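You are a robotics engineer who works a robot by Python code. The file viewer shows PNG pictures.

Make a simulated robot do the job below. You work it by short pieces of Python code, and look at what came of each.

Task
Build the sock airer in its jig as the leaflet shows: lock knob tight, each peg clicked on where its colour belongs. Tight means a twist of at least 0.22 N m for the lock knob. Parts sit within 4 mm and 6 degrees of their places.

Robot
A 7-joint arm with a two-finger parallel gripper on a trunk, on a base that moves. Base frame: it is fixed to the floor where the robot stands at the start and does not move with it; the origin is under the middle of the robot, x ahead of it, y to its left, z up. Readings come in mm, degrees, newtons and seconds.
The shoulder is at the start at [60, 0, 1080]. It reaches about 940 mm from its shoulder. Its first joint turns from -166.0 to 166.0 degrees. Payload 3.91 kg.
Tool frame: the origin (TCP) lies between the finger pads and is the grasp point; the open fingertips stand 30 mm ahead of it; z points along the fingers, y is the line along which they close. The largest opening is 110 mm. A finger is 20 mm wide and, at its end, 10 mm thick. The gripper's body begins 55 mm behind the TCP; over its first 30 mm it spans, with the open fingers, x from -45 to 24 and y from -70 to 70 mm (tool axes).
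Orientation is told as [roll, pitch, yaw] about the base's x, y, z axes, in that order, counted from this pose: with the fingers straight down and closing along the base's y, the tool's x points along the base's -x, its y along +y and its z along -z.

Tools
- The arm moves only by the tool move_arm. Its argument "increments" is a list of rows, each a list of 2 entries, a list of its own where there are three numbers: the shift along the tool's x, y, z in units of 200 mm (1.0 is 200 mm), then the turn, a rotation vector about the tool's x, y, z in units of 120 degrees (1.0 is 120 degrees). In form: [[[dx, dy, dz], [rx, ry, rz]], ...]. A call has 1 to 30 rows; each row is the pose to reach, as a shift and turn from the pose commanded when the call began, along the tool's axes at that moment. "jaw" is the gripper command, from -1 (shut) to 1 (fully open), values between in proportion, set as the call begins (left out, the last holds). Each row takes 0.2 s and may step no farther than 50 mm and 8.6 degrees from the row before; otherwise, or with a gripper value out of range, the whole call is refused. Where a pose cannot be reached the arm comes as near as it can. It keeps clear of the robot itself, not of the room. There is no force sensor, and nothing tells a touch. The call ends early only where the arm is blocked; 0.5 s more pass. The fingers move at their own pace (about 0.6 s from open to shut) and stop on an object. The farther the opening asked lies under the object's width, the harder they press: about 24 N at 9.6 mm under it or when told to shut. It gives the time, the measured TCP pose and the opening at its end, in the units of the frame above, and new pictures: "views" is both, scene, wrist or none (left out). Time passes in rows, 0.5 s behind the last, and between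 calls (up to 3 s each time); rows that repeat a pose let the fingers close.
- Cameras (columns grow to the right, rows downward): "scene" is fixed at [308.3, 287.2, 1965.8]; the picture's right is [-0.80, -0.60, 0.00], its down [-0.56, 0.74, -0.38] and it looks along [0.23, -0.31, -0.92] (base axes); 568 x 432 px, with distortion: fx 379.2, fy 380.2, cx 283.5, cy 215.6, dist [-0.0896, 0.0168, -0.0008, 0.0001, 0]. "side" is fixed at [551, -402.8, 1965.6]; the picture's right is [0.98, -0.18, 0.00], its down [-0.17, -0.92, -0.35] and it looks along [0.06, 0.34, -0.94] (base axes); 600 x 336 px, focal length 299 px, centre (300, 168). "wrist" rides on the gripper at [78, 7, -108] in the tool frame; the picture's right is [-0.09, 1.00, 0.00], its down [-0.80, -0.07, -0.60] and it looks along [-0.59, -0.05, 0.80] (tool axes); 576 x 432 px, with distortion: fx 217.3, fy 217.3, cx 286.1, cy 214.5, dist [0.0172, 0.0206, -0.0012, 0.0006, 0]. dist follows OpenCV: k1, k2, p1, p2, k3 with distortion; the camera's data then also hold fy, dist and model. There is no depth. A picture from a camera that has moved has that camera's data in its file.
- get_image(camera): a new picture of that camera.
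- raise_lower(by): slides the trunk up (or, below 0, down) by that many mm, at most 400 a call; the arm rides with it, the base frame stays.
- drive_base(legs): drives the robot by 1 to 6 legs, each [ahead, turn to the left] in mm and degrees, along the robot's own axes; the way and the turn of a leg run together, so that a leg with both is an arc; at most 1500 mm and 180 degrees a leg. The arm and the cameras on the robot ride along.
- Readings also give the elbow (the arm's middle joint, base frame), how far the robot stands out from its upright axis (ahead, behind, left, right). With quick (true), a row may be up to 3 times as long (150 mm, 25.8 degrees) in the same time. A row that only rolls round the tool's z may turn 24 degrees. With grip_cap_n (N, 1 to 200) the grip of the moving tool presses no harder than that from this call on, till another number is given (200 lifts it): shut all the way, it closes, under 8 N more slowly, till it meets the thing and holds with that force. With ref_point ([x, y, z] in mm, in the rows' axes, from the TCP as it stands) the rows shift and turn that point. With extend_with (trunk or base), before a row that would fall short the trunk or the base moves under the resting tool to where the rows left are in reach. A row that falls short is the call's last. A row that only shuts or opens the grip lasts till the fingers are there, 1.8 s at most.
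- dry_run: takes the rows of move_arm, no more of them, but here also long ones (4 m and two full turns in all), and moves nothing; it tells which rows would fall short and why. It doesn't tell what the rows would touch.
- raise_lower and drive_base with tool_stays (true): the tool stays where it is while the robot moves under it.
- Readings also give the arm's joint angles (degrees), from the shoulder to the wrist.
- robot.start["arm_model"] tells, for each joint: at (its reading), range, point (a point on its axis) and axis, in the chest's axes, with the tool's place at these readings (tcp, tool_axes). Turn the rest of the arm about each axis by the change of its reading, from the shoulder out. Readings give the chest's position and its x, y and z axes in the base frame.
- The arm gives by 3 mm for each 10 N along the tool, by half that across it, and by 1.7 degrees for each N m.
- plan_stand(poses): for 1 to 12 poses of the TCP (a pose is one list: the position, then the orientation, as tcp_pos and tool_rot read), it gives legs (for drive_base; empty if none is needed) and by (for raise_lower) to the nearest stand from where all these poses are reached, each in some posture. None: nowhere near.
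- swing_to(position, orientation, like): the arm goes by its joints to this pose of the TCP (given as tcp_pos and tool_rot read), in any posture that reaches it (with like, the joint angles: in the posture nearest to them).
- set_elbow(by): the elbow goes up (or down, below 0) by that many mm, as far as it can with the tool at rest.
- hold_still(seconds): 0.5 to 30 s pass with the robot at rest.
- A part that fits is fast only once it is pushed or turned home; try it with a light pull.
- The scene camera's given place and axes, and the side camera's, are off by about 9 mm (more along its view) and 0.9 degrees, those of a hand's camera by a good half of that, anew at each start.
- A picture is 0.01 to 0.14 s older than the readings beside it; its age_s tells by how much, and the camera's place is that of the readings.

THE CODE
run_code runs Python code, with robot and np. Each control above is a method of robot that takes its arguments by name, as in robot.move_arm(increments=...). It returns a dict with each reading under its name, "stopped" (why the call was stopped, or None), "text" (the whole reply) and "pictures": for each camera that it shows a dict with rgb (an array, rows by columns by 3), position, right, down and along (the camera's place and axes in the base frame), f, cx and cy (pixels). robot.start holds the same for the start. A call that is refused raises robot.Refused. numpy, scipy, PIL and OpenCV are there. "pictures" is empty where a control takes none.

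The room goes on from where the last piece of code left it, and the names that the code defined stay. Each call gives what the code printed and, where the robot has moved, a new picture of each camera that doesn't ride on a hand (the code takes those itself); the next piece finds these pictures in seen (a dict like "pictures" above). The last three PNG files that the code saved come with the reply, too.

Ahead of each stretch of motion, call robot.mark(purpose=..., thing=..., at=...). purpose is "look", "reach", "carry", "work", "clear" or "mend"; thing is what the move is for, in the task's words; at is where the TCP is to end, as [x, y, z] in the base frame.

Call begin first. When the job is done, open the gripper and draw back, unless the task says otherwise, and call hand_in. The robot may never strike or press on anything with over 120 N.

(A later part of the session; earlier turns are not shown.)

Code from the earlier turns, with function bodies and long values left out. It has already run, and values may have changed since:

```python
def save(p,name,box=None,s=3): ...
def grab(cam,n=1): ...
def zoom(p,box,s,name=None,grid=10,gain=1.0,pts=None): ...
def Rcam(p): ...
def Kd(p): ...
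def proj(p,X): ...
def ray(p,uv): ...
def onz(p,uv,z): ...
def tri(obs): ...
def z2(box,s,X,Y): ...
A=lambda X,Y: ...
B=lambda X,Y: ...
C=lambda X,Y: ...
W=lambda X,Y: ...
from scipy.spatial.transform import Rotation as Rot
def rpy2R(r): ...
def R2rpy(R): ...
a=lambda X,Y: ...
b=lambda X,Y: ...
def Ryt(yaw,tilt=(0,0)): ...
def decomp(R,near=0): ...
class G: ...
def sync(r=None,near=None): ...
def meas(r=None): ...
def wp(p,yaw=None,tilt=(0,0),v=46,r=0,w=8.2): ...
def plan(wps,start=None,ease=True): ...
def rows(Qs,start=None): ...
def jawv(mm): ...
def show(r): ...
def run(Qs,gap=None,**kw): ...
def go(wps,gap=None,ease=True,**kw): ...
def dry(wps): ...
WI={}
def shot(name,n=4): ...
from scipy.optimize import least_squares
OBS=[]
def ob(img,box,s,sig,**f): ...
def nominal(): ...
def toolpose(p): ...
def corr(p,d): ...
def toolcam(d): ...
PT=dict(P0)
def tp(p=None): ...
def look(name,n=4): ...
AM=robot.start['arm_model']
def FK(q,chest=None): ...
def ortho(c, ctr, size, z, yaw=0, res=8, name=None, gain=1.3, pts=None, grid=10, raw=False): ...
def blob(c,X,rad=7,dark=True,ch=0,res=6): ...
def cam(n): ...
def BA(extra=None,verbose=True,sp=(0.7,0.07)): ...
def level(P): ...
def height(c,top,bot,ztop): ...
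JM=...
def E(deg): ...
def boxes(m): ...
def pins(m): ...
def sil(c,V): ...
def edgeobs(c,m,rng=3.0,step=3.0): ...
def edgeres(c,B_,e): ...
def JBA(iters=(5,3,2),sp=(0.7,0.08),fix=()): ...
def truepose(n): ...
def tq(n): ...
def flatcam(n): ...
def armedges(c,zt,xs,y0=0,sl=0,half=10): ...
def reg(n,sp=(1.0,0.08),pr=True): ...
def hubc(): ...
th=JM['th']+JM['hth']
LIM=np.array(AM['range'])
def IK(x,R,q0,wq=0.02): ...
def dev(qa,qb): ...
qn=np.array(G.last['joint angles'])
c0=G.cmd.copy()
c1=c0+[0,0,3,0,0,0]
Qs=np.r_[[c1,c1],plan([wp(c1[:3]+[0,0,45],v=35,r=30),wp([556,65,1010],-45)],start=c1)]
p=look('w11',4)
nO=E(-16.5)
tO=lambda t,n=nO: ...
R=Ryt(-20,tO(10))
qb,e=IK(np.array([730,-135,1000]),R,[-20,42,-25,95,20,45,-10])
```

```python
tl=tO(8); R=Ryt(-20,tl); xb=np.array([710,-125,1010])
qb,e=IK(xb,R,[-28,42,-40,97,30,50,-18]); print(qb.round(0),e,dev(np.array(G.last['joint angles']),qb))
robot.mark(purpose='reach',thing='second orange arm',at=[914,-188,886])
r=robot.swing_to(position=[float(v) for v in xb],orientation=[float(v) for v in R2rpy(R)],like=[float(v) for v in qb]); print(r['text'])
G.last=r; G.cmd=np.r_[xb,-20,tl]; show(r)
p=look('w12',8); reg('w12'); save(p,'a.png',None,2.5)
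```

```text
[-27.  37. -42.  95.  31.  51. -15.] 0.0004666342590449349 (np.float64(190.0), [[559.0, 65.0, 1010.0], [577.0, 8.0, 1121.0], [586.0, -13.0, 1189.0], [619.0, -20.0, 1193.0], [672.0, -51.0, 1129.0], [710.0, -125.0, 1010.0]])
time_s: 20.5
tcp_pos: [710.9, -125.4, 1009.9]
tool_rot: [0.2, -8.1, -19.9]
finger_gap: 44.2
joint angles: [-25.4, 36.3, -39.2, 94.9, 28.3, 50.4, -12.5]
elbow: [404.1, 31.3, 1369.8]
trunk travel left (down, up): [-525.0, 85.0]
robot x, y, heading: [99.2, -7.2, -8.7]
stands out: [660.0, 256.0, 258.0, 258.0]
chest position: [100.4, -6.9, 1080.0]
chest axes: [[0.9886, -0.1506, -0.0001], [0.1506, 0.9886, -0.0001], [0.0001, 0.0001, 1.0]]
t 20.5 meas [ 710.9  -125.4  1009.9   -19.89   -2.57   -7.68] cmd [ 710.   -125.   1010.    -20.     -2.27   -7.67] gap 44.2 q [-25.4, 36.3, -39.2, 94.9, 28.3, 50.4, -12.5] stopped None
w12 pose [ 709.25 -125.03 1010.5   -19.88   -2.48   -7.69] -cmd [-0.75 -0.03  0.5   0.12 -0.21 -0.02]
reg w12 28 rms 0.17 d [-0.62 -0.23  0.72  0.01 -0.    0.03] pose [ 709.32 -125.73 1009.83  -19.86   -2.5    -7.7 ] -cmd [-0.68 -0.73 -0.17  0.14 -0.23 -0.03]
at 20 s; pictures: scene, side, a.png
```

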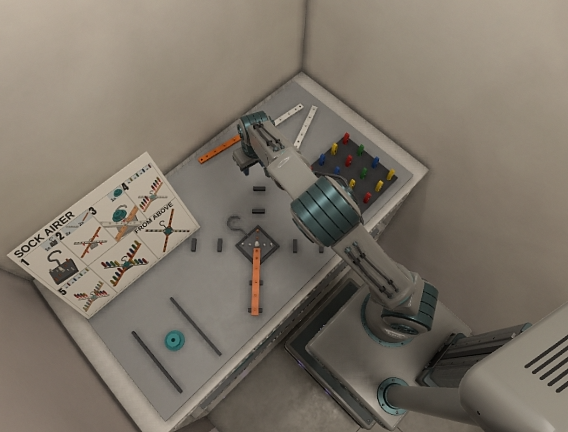

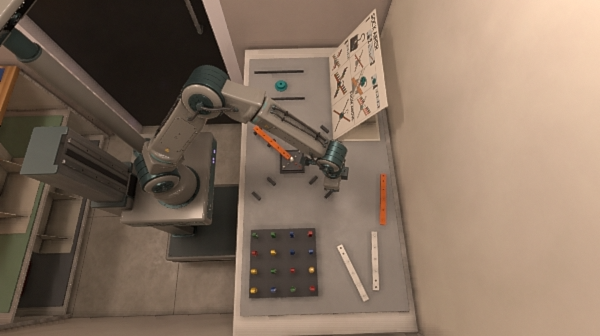

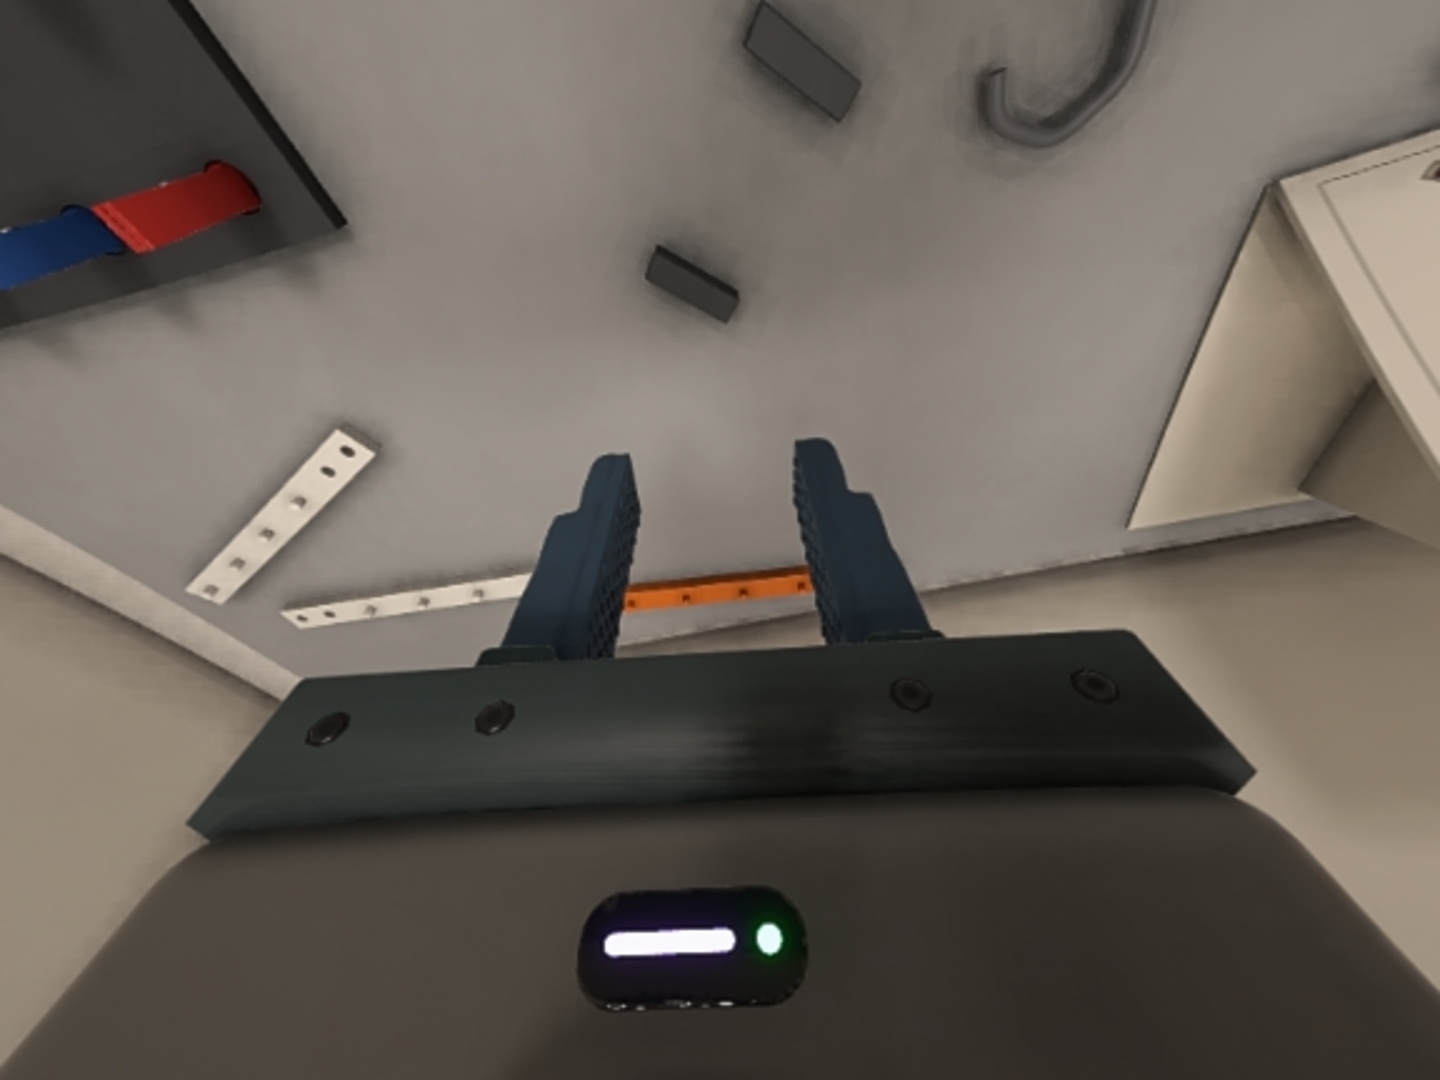

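```python
ZA=858.9
c=cam('w12')
ortho(c,(860,-280),(300,480),ZA,yaw=0,res=3,name='a.png',pts=[PT[k] for k in PT if k[:2] in('O2','W1','W2')])
ortho(cam('w3'),(860,-280),(300,480),851.7,yaw=0,res=3,name='b.png')
for k in('W1_h0','W1_h1','W2_h0','W2_h1'):
    X,d=blob(c,[*PT[k][:2],ZA],rad=8); print(k,X.round(1),d.round(1),PT[k].round(1)); OBS.append(('w12',k,proj(c,X)[0],0.3))
print(onz(c,[W(928,590),W(1140,553),W(1355,518),W(640,642)],850.7))
```

```text
W1_h0 [ 702.4 -334.   858.9] 6.8 [ 701.9 -333.2  859.7]
W1_h1 [ 707.6 -354.5  858.9] 6.7 [ 706.7 -354.   859.7]
W2_h0 [ 791.6 -482.9  858.9] 6.9 [ 792.  -481.3  858.4]
W2_h1 [ 796.5 -462.4  858.9] 7.2 [ 797.2 -461.2  858.4]
[[ 968.4759871   -71.8754519   850.7       ]
 [ 990.41784768   62.48424405  850.7       ]
 [1009.19416027  173.17738862  850.7       ]
 [ 933.23711052 -291.82654681  850.7       ]]
at 20 s; pictures: a.png, b.png
```

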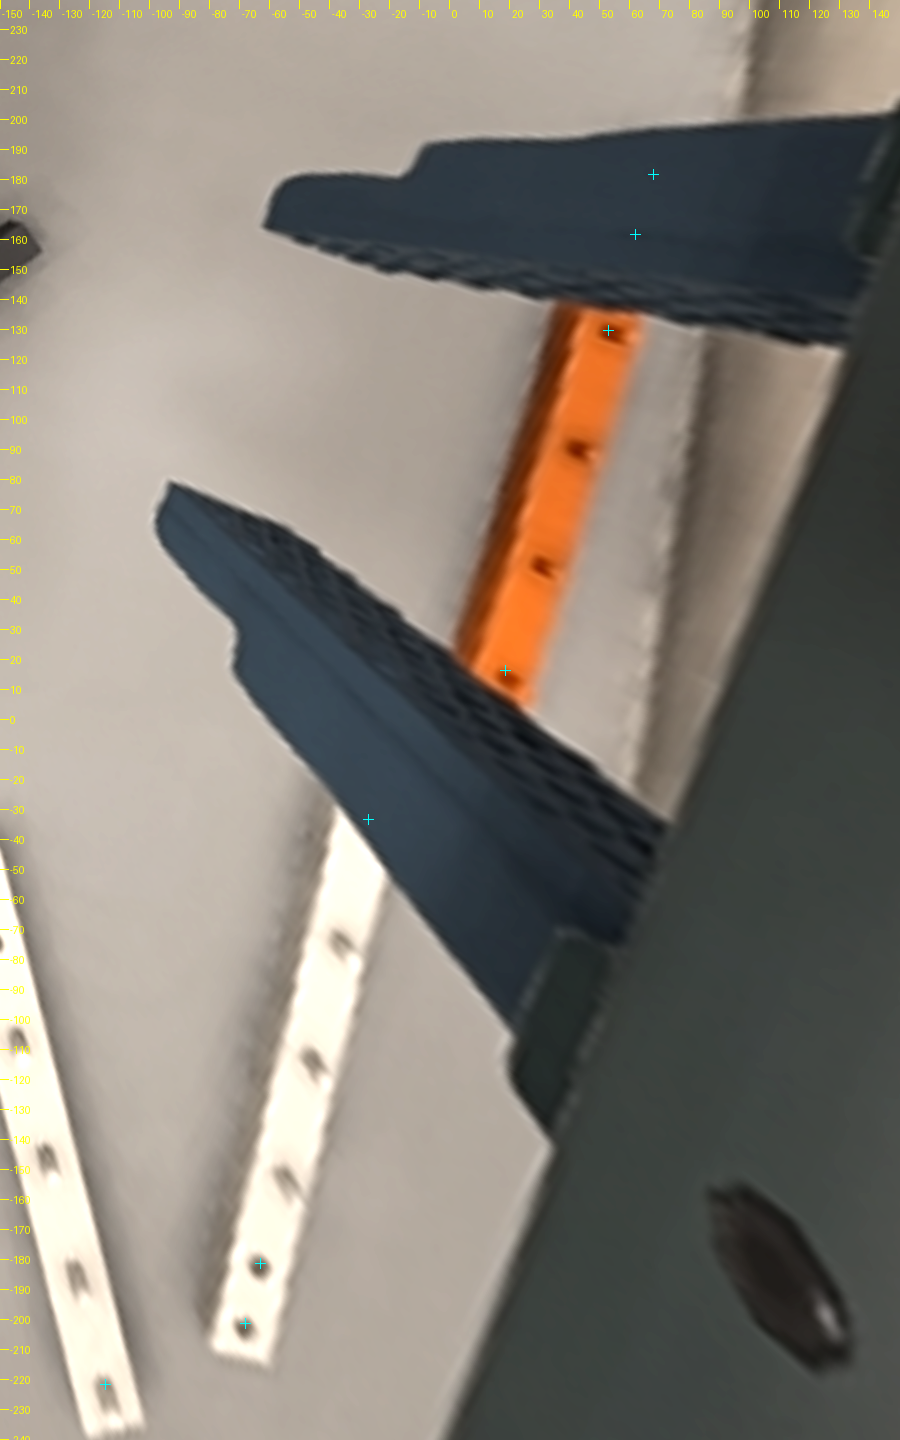

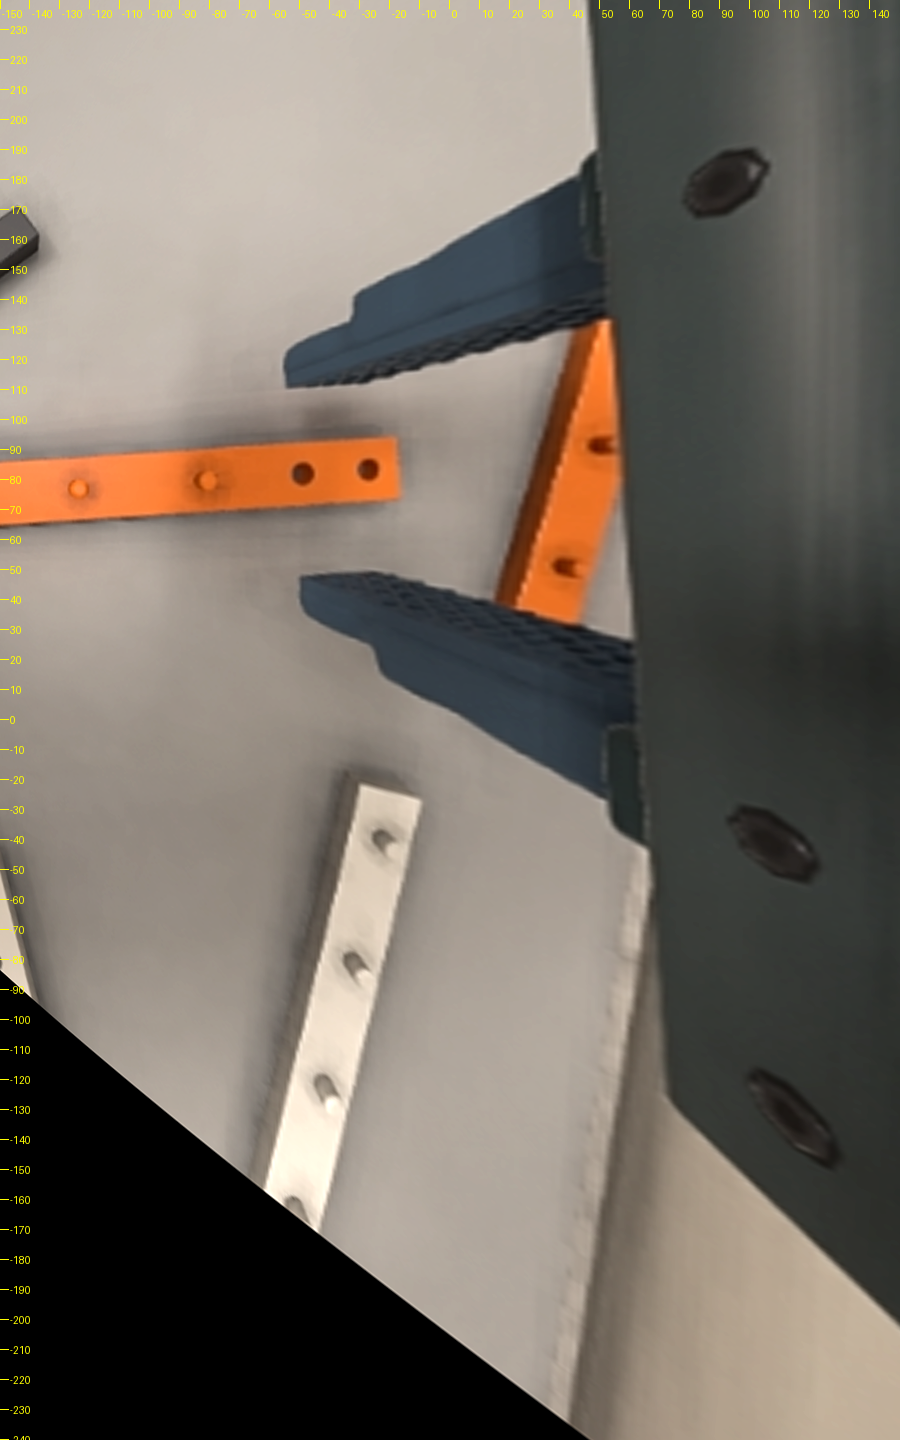

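```python
def edge2tcp(e,t,n):
    a=np.radians(t); return np.array(e,float)-(30*np.sin(a)-10*np.cos(a))*n+np.array([0,0,30*np.cos(a)+10*np.sin(a)])
cO=np.array([902.9,-182.8,0]); ze=np.array([0,0,854.3])
e0=cO+15.5*nO+ze; e1=cO+(10-80)*nO+ze
gO=cO-80*nO+52*E(73.5); gO[2]=912
w=[wp(edge2tcp(e0+[0,0,38],22,nO),-16.5,tO(22),r=28),wp(edge2tcp(e0,22,nO),-16.5,tO(22),v=16),]
w2=[wp(edge2tcp(e1,6,nO),-16.5,tO(6),v=20),]
w3=[wp(edge2tcp(e1+3*nO+[0,0,28],4,nO),-22,tO(4),v=25,r=10),wp(gO,-106.5)]
dry(w+w2+w3)
Q1=plan(w); Q2=plan(w2,start=Q1[-1]); Q3=plan(w3,start=Q2[-1]); print(len(Q1),len(Q2),len(Q3))
run(Q1)
p=look('w13',4); reg('w13'); zoom(p,(150,100,430,270),5,'a.png')
```

```text
23 rows
every row is in reach
8 5 13
t 22.4 meas [ 916.6  -185.9   886.    -16.54   -6.33  -20.65] cmd [ 915.88 -186.64  885.86  -16.5    -6.25  -21.09] gap 44.2 q [-7.9, 71.2, -31.5, 46.2, 35.8, 47.4, -10.0] stopped None
w13 pose [ 917.25 -187.04  885.75  -16.62   -6.38  -20.75] -cmd [ 1.38 -0.39 -0.11 -0.12 -0.13  0.34]
at 22 s; pictures: scene, side, a.png
```

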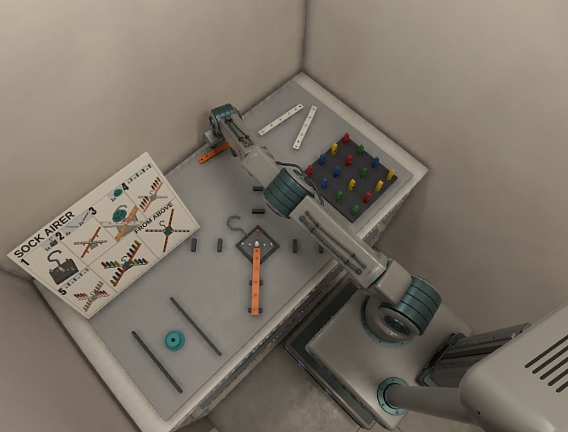

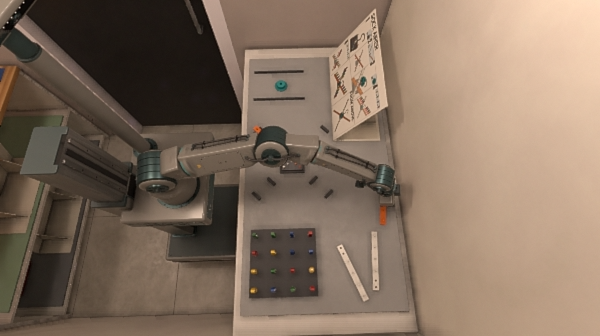

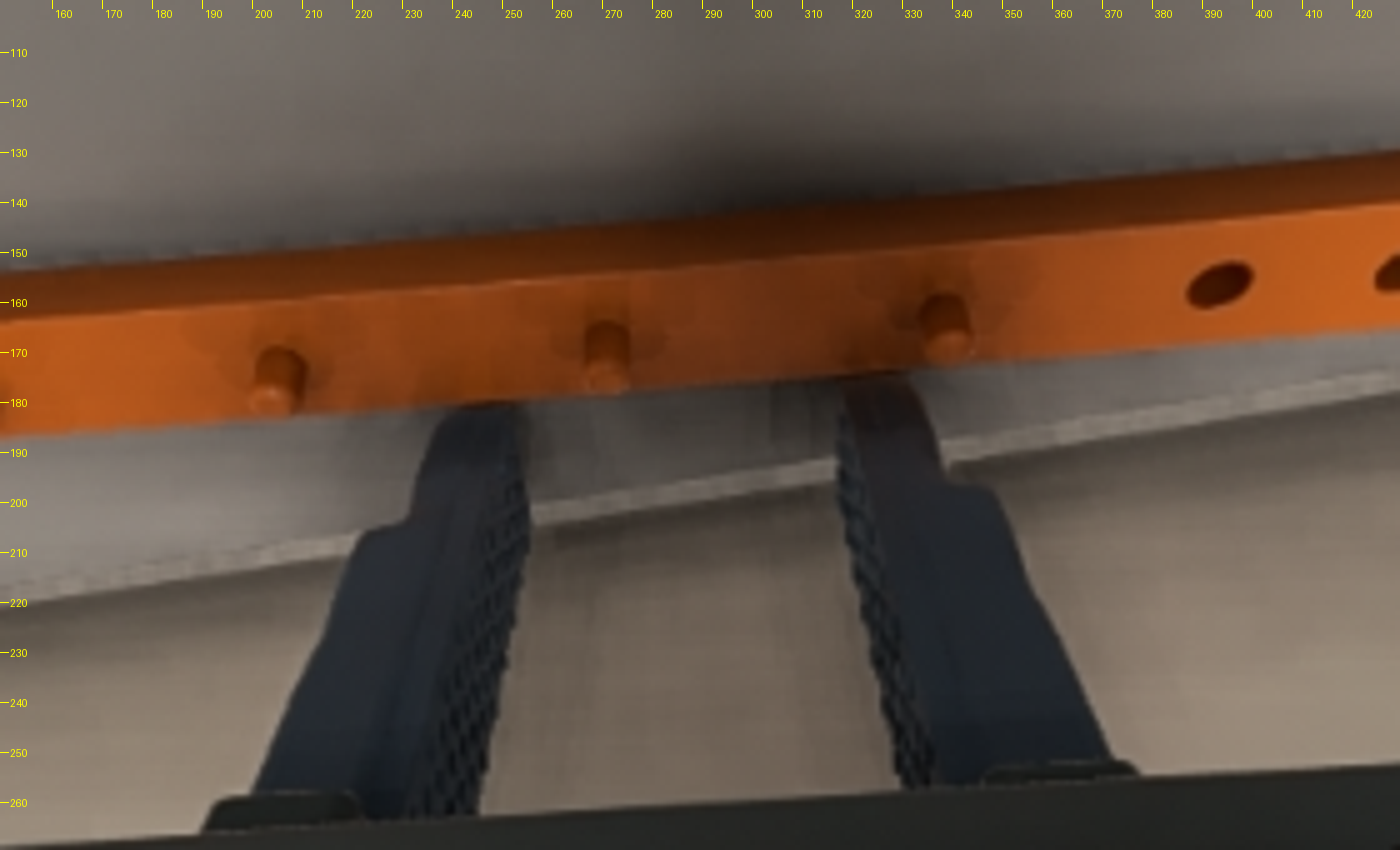

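```python
robot.mark(purpose='work',thing='draw the second orange arm into reach',at=[float(v) for v in Q2[-1][:3].round(0)])
run(np.r_[Q2,Q3])
p=look('w14',6); reg('w14'); save(p,'a.png',None,2.5)
ortho(cam('w14'),gO,(190,70),ZA,yaw=73.5,res=7,name='b.png')
```

```text
t 26.5 meas [ 842.   -110.8   911.4  -106.6    -0.28   -0.23] cmd [ 840.96 -110.22  912.   -106.5     0.      0.  ] gap 44.2 q [-18.9, 69.4, -47.3, 52.2, 45.8, 73.1, 79.6] stopped None
w14 pose [ 840.53 -110.08  912.27 -106.74   -0.14   -0.2 ] -cmd [-0.44  0.14  0.27 -0.24 -0.14 -0.2 ]
reg w14 31 rms 0.09 d [ 1.39 -0.1   0.96 -0.01 -0.04  0.02] pose [ 841.72 -111.06  911.42 -106.7    -0.13   -0.23] -cmd [ 0.76 -0.84 -0.58 -0.2  -0.13 -0.23]
at 26 s; pictures: scene, side, a.png, b.png
```

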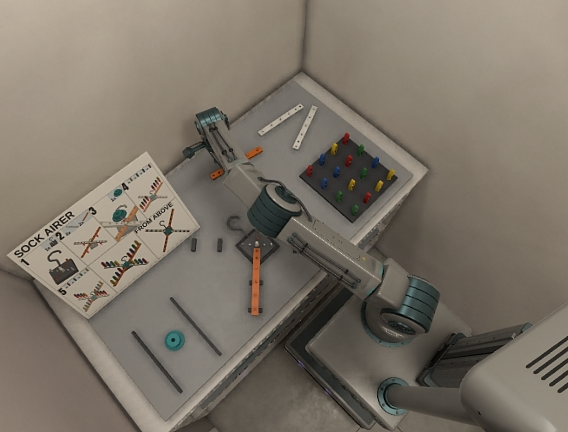

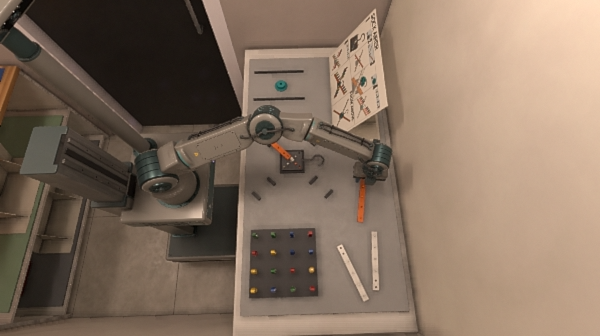

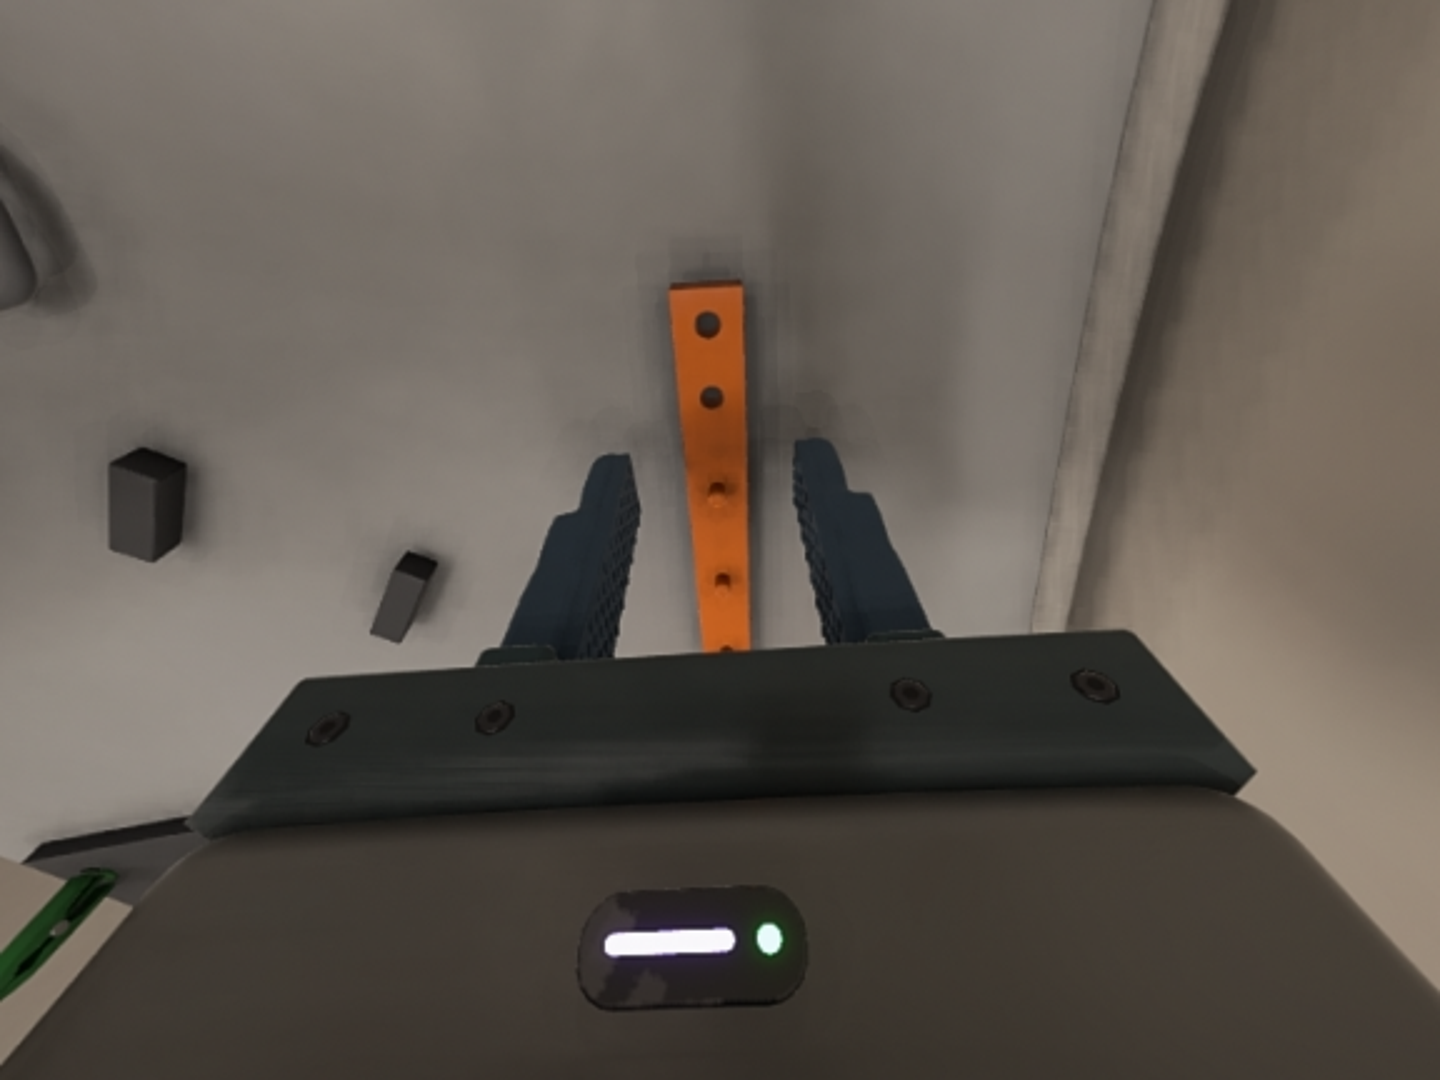

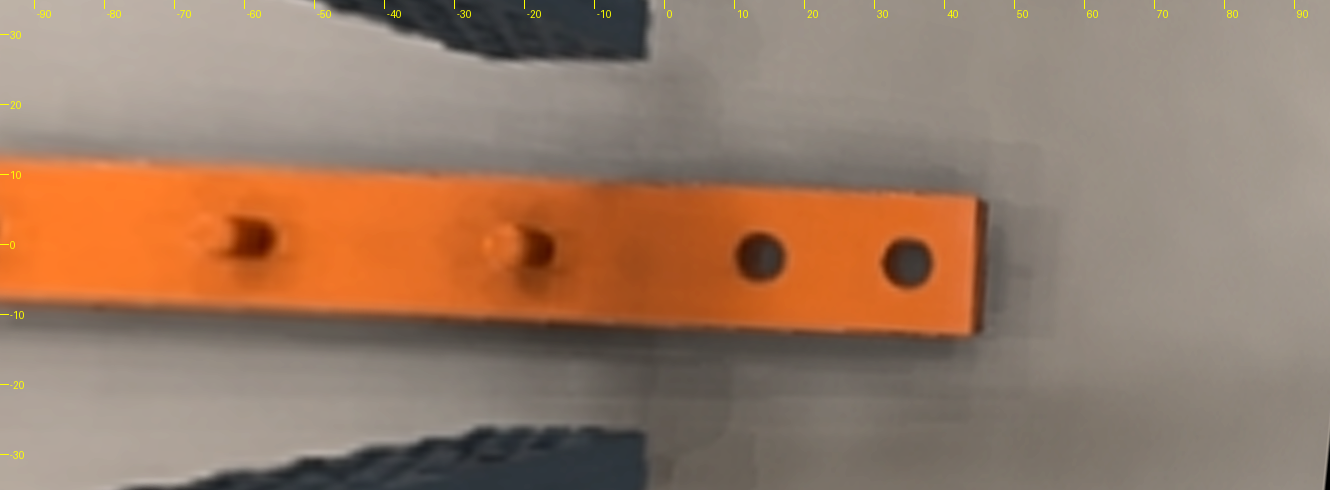

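```python
D=np.array([p['Rt'].T@(p['tcp']-toolpose(p)[0]) for k,p in WI.items()]); print('tcp-cam',D.mean(0).round(2),D.std(0).round(2))
G.toff=D.mean(0)
def look(name,n=4):
    p=shot(name,n); x,R=toolpose(p); p['position']=p['position']+0.6*(p['tcp']-R@G.toff-x); G.p=p; return p
def armpose(n,h1,rootdir,z=ZA):
    c=cam(n); a,_=blob(c,[h1[0],h1[1],z],rad=8); b,_=blob(c,a+21*E(rootdir),rad=8)
    return a,b,np.degrees(np.arctan2(*(b-a)[1::-1]))
a,b,yw=armpose('w14',gO+13.7*E(73.5),73.5); print(a,b,yw)
yw=71.3; g=a-15*E(yw); g[2]=882.3
robot.mark(purpose='reach',thing='second orange arm',at=[float(v) for v in g.round(1)])
off=tq('w14')-G.cmd
go([wp(g-0.5*off[:3],yw-180,v=18)])
run([G.cmd],gap=0)
p=look('w15',6); reg('w15')
c=flatcam('w15'); zt2=ZA-tq('w15')[2]; print(zt2,[blob(c,[x,0,zt2]) for x in(-15,-36)]); print(armedges(c,zt2,[-42,-36,-25,25,35,45,55]).round(2).T)
ortho(c,(5,0),(140,40),zt2,res=10,name='a.png',gain=1.5)
```

```text
tcp-cam [-0.13  0.73  0.1 ] [1.03 0.66 0.69]
[846.55758244 -97.7508815  858.9       ] [853.35006511 -77.69167273 858.9       ] 71.29278600629571
t 27.4 meas [ 839.5  -110.7   883.3  -108.8    -0.16   -0.16] cmd [ 841.37 -111.54  882.59 -108.7     0.      0.  ] gap 44.2 q [-18.8, 71.5, -46.4, 52.8, 46.6, 70.6, 81.4] stopped None
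t 28.0 meas [ 839.9  -111.2   883.   -108.8    -0.22   -0.03] cmd [ 841.37 -111.54  882.59 -108.7     0.      0.  ] gap 19.1 q [-18.7, 71.6, -46.4, 52.5, 46.5, 70.8, 81.5] stopped None
reg w15 17 rms 0.11 d [ 1.   -0.25  0.81 -0.01 -0.04  0.  ] pose [ 840.69 -111.94  881.83 -109.     -0.1    -0.1 ] -cmd [-0.68 -0.4  -0.75 -0.3  -0.1  -0.1 ]
-22.934634027299012 [(array([-14.56886664,  -0.1751516 , -22.93463403]), np.float64(7.109186758902854)), (array([-35.75510597,  -0.44533816, -22.93463403]), np.float64(7.188345070819061))]
[[-42.   -36.   -25.    25.    35.    45.    55.  ]
 [ -0.45  -0.4   -0.15   0.1    0.35   0.65   0.45]
 [ 19.9   20.    19.7   20.2   20.3   20.3   20.1 ]]
at 28 s; pictures: scene, side, a.png
```

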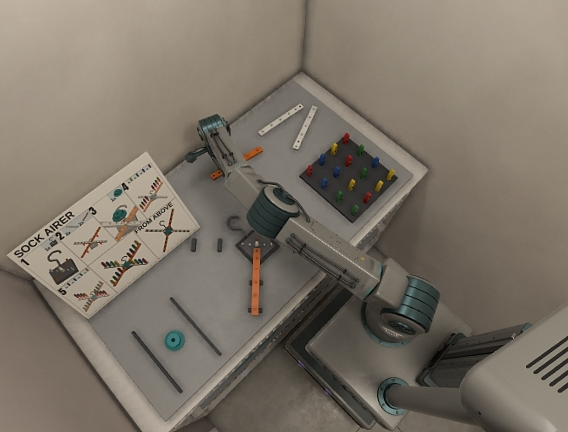

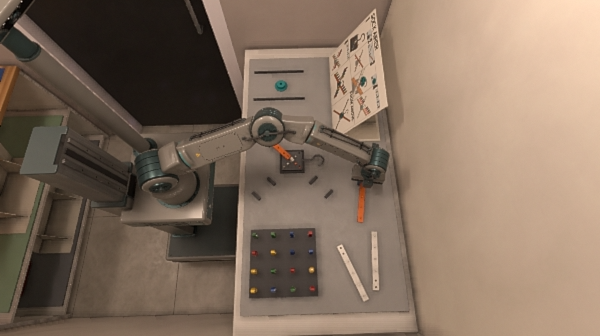

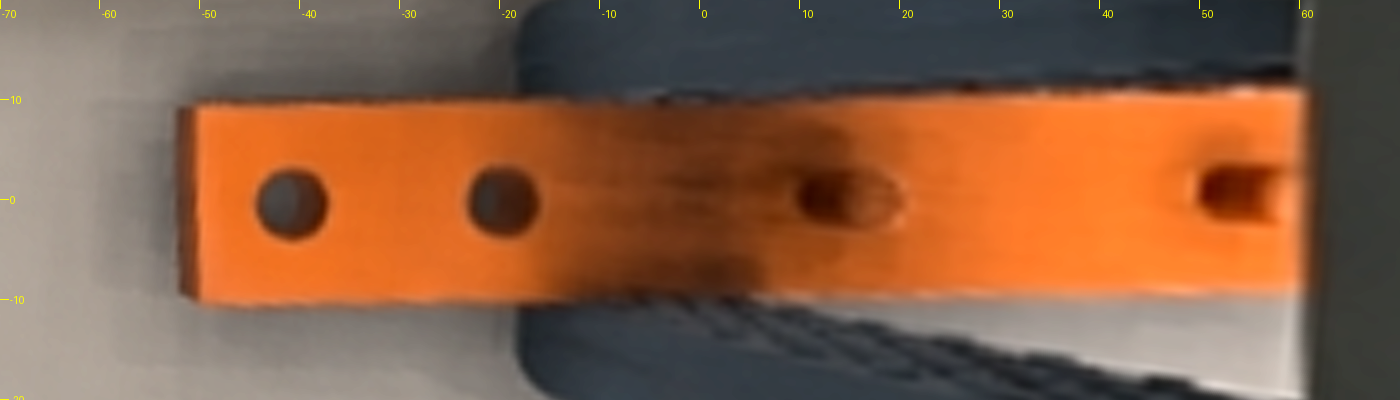

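```python
def armtarget(head,h1,ih,z):
    # h1: outer hole in the flat hand frame; ih: arm's yaw in the hand; root on the camera side
    yaw=head-ih; P=hubc()+43.05*E(head); x=P-h1[0]*E(yaw)-h1[1]*E(yaw+90); return np.r_[x[:2],z,yaw,0,0]
tgt=armtarget(th-90,(-14.6,-0.18),0.6,912); print(tgt)
robot.mark(purpose='carry',thing='second orange arm onto the hub pins',at=[float(v) for v in (*tgt[:2].round(1),893.4)])
go([wp(G.cmd[:3]+[0,0,55],G.cmd[3],v=30,r=40),wp(tgt[:3]+[0,0,25],tgt[3],r=25),wp(tgt[:3],tgt[3],v=14)])
p=look('w16',8); q=reg('w16'); print('err',(q-tgt).round(2))
c=flatcam('w16'); print(armedges(c,zt2,[-42,-36,-25,25,35,45,55]).round(2).T)
ortho(c,(5,0),(140,40),zt2,res=10,name='b.png',gain=1.5); save(p,'a.png',None,2.5)
```

```text
[622.35875173 -19.78397112 912.         -54.44856439   0.           0.        ]
t 30.4 meas [623.7  -21.2  911.3  -54.6    0.02   0.14] cmd [622.36 -19.78 912.   -54.45   0.     0.  ] gap 19.1 q [-39.6, 38.8, -40.3, 113.3, 37.5, 41.6, 22.3] stopped None
reg w16 194 rms 0.14 d [ 0.14  0.49  0.04 -0.03 -0.01  0.01] pose [622.97 -21.34 911.75 -54.61  -0.09   0.02] -cmd [ 0.61 -1.55 -0.25 -0.16 -0.09  0.02]
err [ 0.61 -1.55 -0.25 -0.16 -0.09  0.02]
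[[-42.   -36.   -25.    25.    35.    45.    55.  ]
 [ -0.45  -0.3   -0.15   0.1    0.35   1.25   0.4 ]
 [ 20.1   20.    20.1   20.    20.5   19.3   21.8 ]]
at 30 s; pictures: scene, side, b.png, a.png
```

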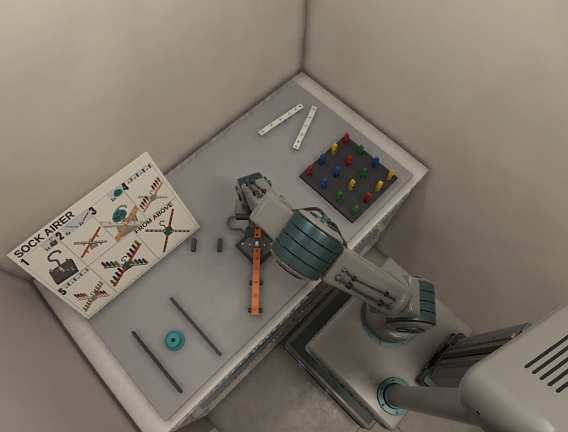

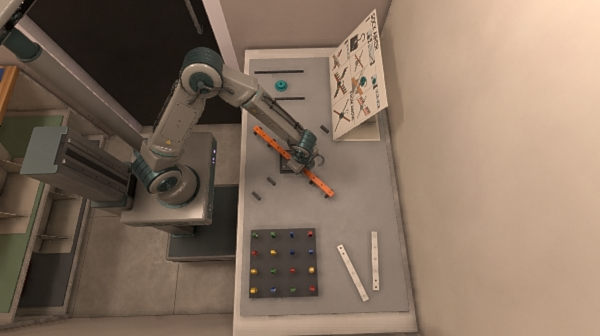

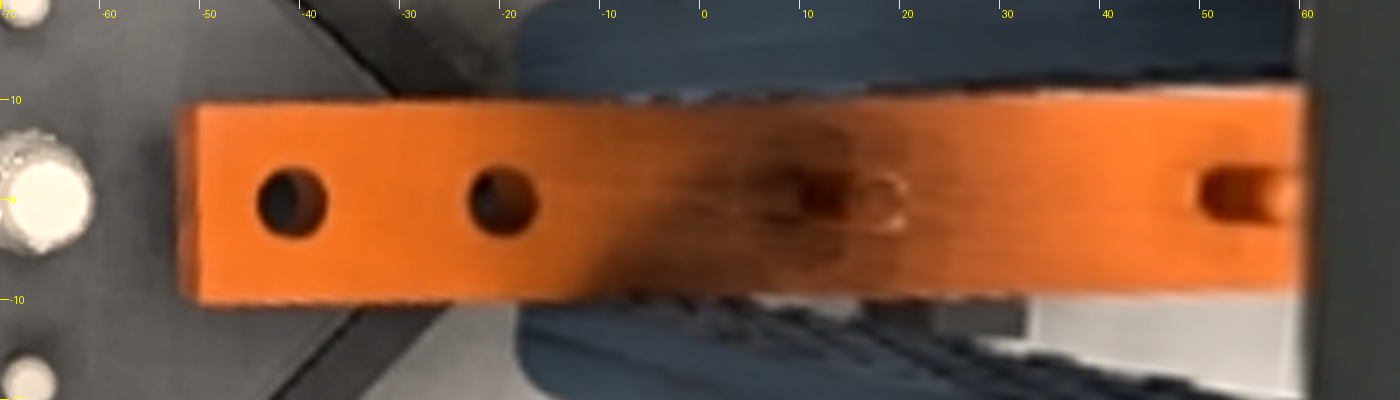

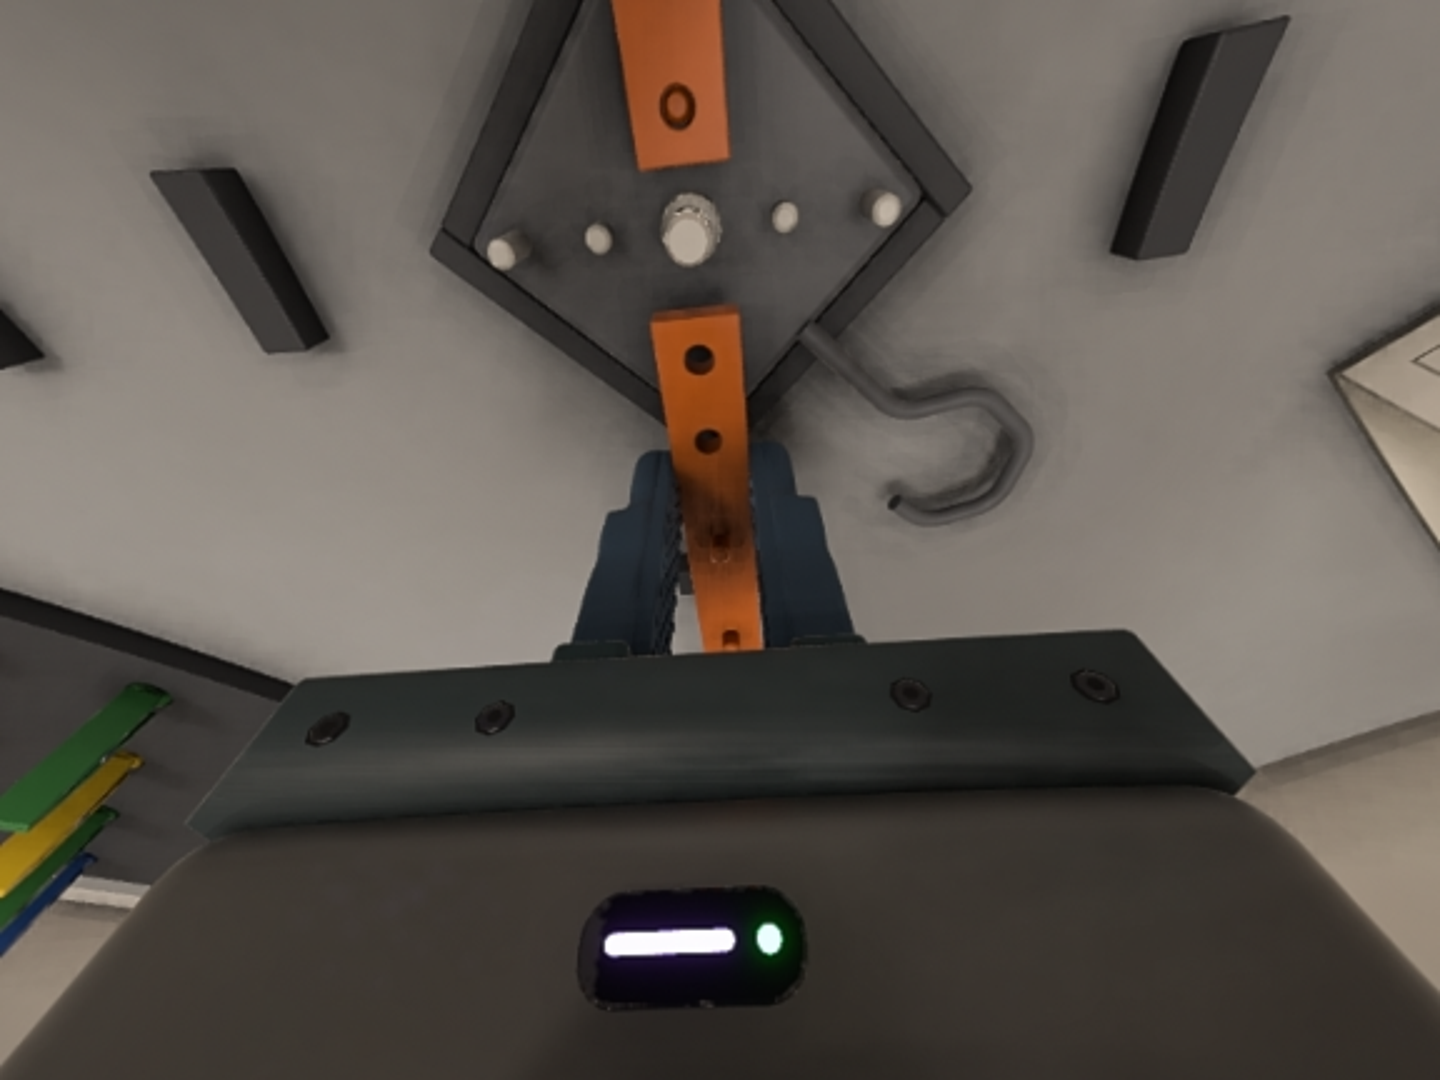

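```python
def pincheck(n,ks):
    c=cam(n); P=pins(JM); out=[]
    for k in ks:
        X,d=blob(c,P[k],rad=5.5,dark=False,ch=1); print(k,(X-P[k]).round(2),d.round(1)); out.append(X-P[k])
    return np.mean(out,0)
dh=pincheck('w16',('pinW_far_out','pinW_far_in','pinW_near_in','pinW_near_out')); print(dh)
if np.abs(dh).max()<1:
    tgt[:2]+=dh[:2]
    c1=G.cmd+(tgt-q)*[1,1,0,1,0,0]
    run([c1+[0,0,-d,0,0,0] for d in(1,2.2,4.5,7)])
    p=look('w17',6); q=reg('w17'); print('err',(q-tgt).round(2))
    ortho(flatcam('w17'),(5,0),(140,40),zt2,res=10,name='b.png',gain=1.5)
```

```text
pinW_far_out [-0.32  0.63  0.  ] 5.7
pinW_far_in [-0.25  0.72  0.  ] 5.3
pinW_near_in [-0.28  0.63  0.  ] 5.6
pinW_near_out [-0.21  0.69  0.  ] 5.8
[-0.26305091  0.66585659  0.        ]
t 31.6 meas [622.3  -17.5  904.1  -54.2   -0.12   0.16] cmd [621.48 -17.56 905.   -54.28   0.     0.  ] gap 19.1 q [-39.5, 39.3, -39.5, 113.6, 38.0, 40.6, 21.8] stopped None
reg w17 190 rms 0.12 d [ 0.34  0.79  0.13  0.01 -0.07  0.07] pose [622.16 -18.36 905.01 -54.17  -0.12  -0.07] -cmd [ 0.67 -0.8   0.01  0.11 -0.12 -0.07]
err [ 0.06  0.76 -6.99  0.28 -0.12 -0.07]
at 32 s; pictures: scene, side, b.png
```

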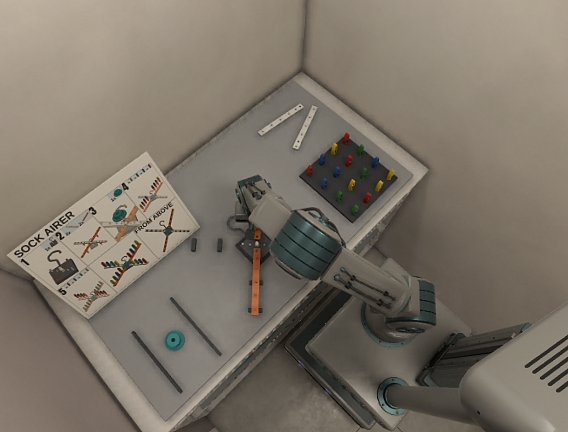

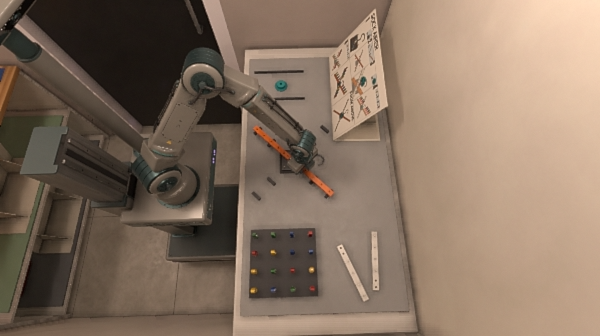

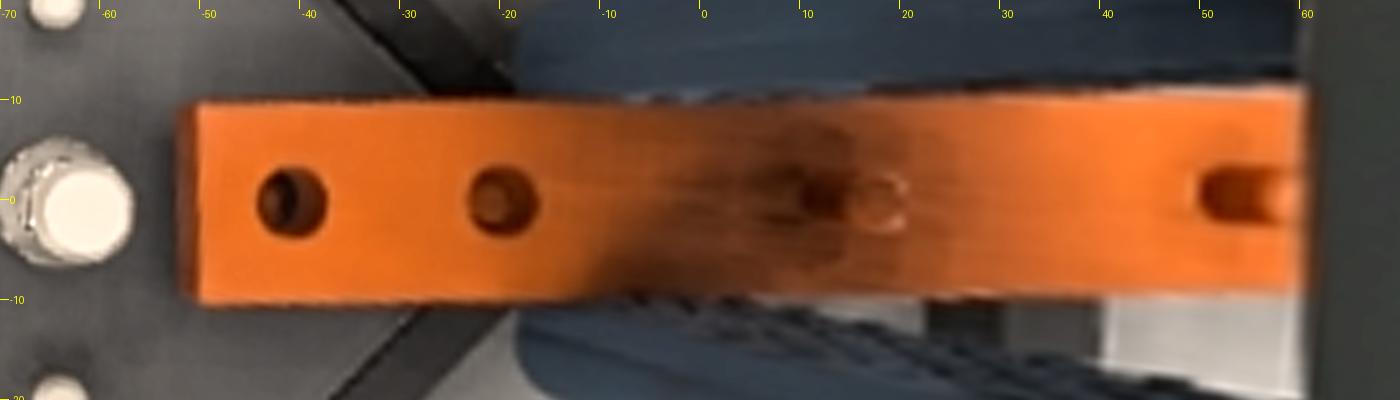

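```python
robot.mark(purpose='work',thing='press the second orange arm home on its pins',at=[622.1,-19.1,893.4])
c1=G.cmd+np.array([0,-0.5,0,-0.1,0,0])
run([c1+[0,0,-d,0,0,0] for d in(3,7,11,13.5)])
p=look('w18',6); q=reg('w18'); print('err',(q-tgt).round(2))
ortho(cam('w18'),hubc()+40*E(th-90),(170,100),870.5,yaw=th-90,res=8,name='a.png',gain=1.5,pts=[hubc()+r*E(th-90) for r in(0,22,43,75,115)])
print(tri([(cam('w2'),z2((50,0),5,1250,897)),(cam('w1'),z2((230,110),8,1088,975)),(cam('w12'),W(126,228))]))
print(tri([(cam('w2'),z2((50,0),5,1322,165)),(cam('w11'),z2((0,200),7,700,557))]))
```

```text
t 32.7 meas [620.9 -18.5 894.4 -54.1  -0.1  -0.2] cmd [621.48 -18.06 891.5  -54.38   0.     0.  ] gap 19.1 q [-38.5, 40.3, -38.2, 113.9, 39.2, 39.1, 20.8] stopped None
reg w18 212 rms 0.13 d [ 1.55  0.37  0.22 -0.02 -0.04  0.05] pose [621.82 -18.49 894.2  -54.13  -0.13  -0.29] -cmd [ 0.34 -0.43  2.7   0.25 -0.13 -0.29]
err [ -0.27   0.63 -17.8    0.32  -0.13  -0.29]
(array([ 603.44097534, -268.96651001,  911.06121321]), [array([-0.2, -0.1]), array([ 0.1, -0. ]), array([0.2, 0.4])])
(array([ 475.25994912, -247.1803847 ,  913.44037051]), [array([-0. ,  0.3]), array([-0.1, -0. ])])
at 33 s; pictures: scene, side, a.png
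```

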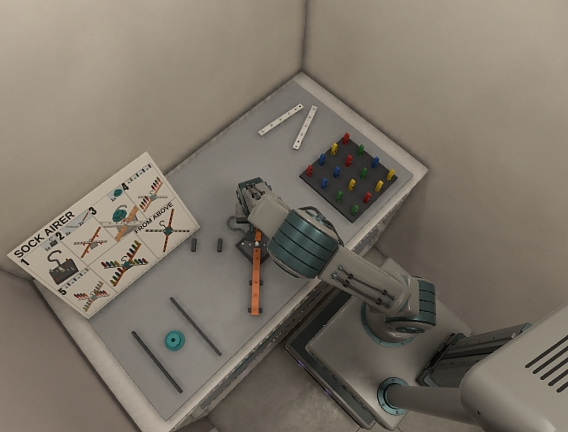

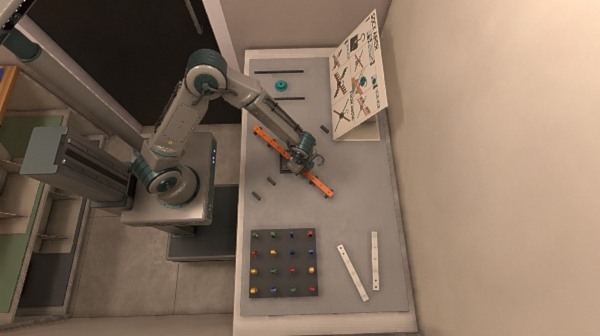

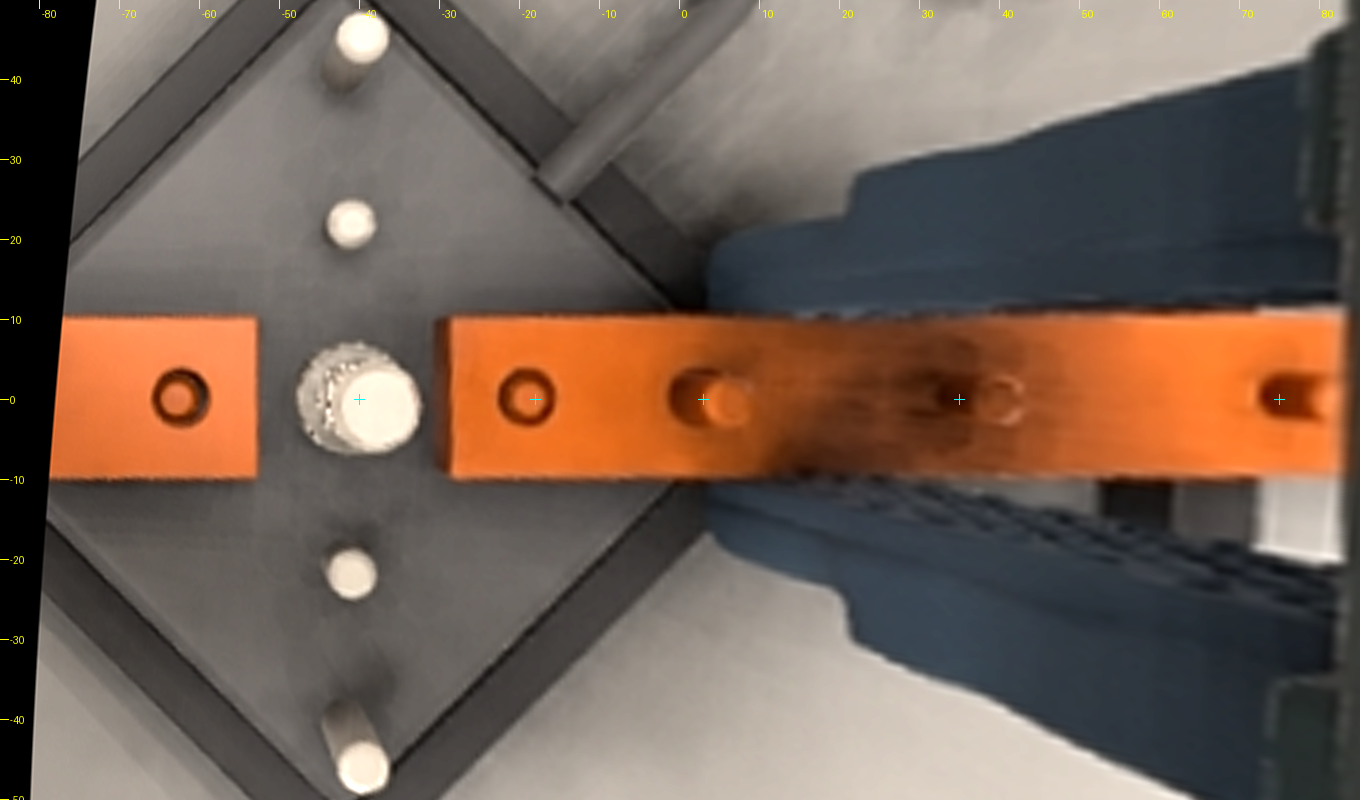

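```python
def release(lift=3):
    c1=G.cmd+[0,0,lift,0,0,0]; return np.array([c1,c1])
h1=np.array([707.4,-354.3,0]); yw=104.2; g=h1-15*E(yw); g[2]=882.6
robot.mark(purpose='reach',thing='first white arm',at=[float(v) for v in g.round(1)])
Q0=release()
Qs=np.r_[Q0,plan([wp(Q0[-1][:3]+[0,0,55],Q0[-1][3],v=35,r=40),wp(g+[0,0,55],yw-180,r=40),wp(g,yw-180,v=16)],start=Q0[-1])]
run(Qs,gap=44)
p=look('w19',4); reg('w19'); c=flatcam('w19'); zt3=ZA-tq('w19')[2]
hs=[blob(c,[x,0,zt3],rad=8) for x in(-15,-36)]; print(zt3,hs)
if abs(hs[0][0][1])<5 and abs(zt3+23.3)<2:
    run([G.cmd],gap=0)
    p=look('w20',6); reg('w20'); c=flatcam('w20'); zt3=ZA-tq('w20')[2]
    print(zt3,[blob(c,[x,0,zt3]) for x in(-15,-36)]); print(armedges(c,zt3,[-42,-36,-25,25,35,45,55]).round(2).T)
ortho(c,(5,0),(140,40),zt3,res=10,name='a.png',gain=1.2)
```

```text
t 36.1 meas [ 710.7  -368.3   882.2   -75.7     0.1     0.02] cmd [ 711.08 -368.84  882.6   -75.8     0.      0.  ] gap 44.2 q [3.4, 64.9, -42.1, 65.9, 42.5, 63.9, 20.7] stopped None
-23.283572052651266 [(array([-14.81928087,   1.11038081, -23.28357205]), np.float64(7.136496464611085)), (array([-35.95469677,   1.17384597, -23.28357205]), np.float64(7.106698854449099))]
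t 36.7 meas [ 709.5  -368.9   881.3   -75.7     0.12   -0.07] cmd [ 711.08 -368.84  882.6   -75.8     0.      0.  ] gap 19.1 q [3.5, 64.8, -42.0, 66.1, 42.5, 63.8, 20.6] stopped None
-22.67997232837547 [(array([-15.21366392,  -0.2118713 , -22.67997233]), np.float64(7.006458306631591)), (array([-36.21740074,  -0.29494222, -22.67997233]), np.float64(6.99129826368305))]
[[-42.   -36.   -25.    25.    35.    45.    55.  ]
 [ -0.35  -0.2   -0.1    0.     0.3    0.2    0.45]
 [ 19.9   19.8   19.8   20.2   20.4   19.8   20.1 ]]
at 37 s; pictures: scene, side, a.png
```

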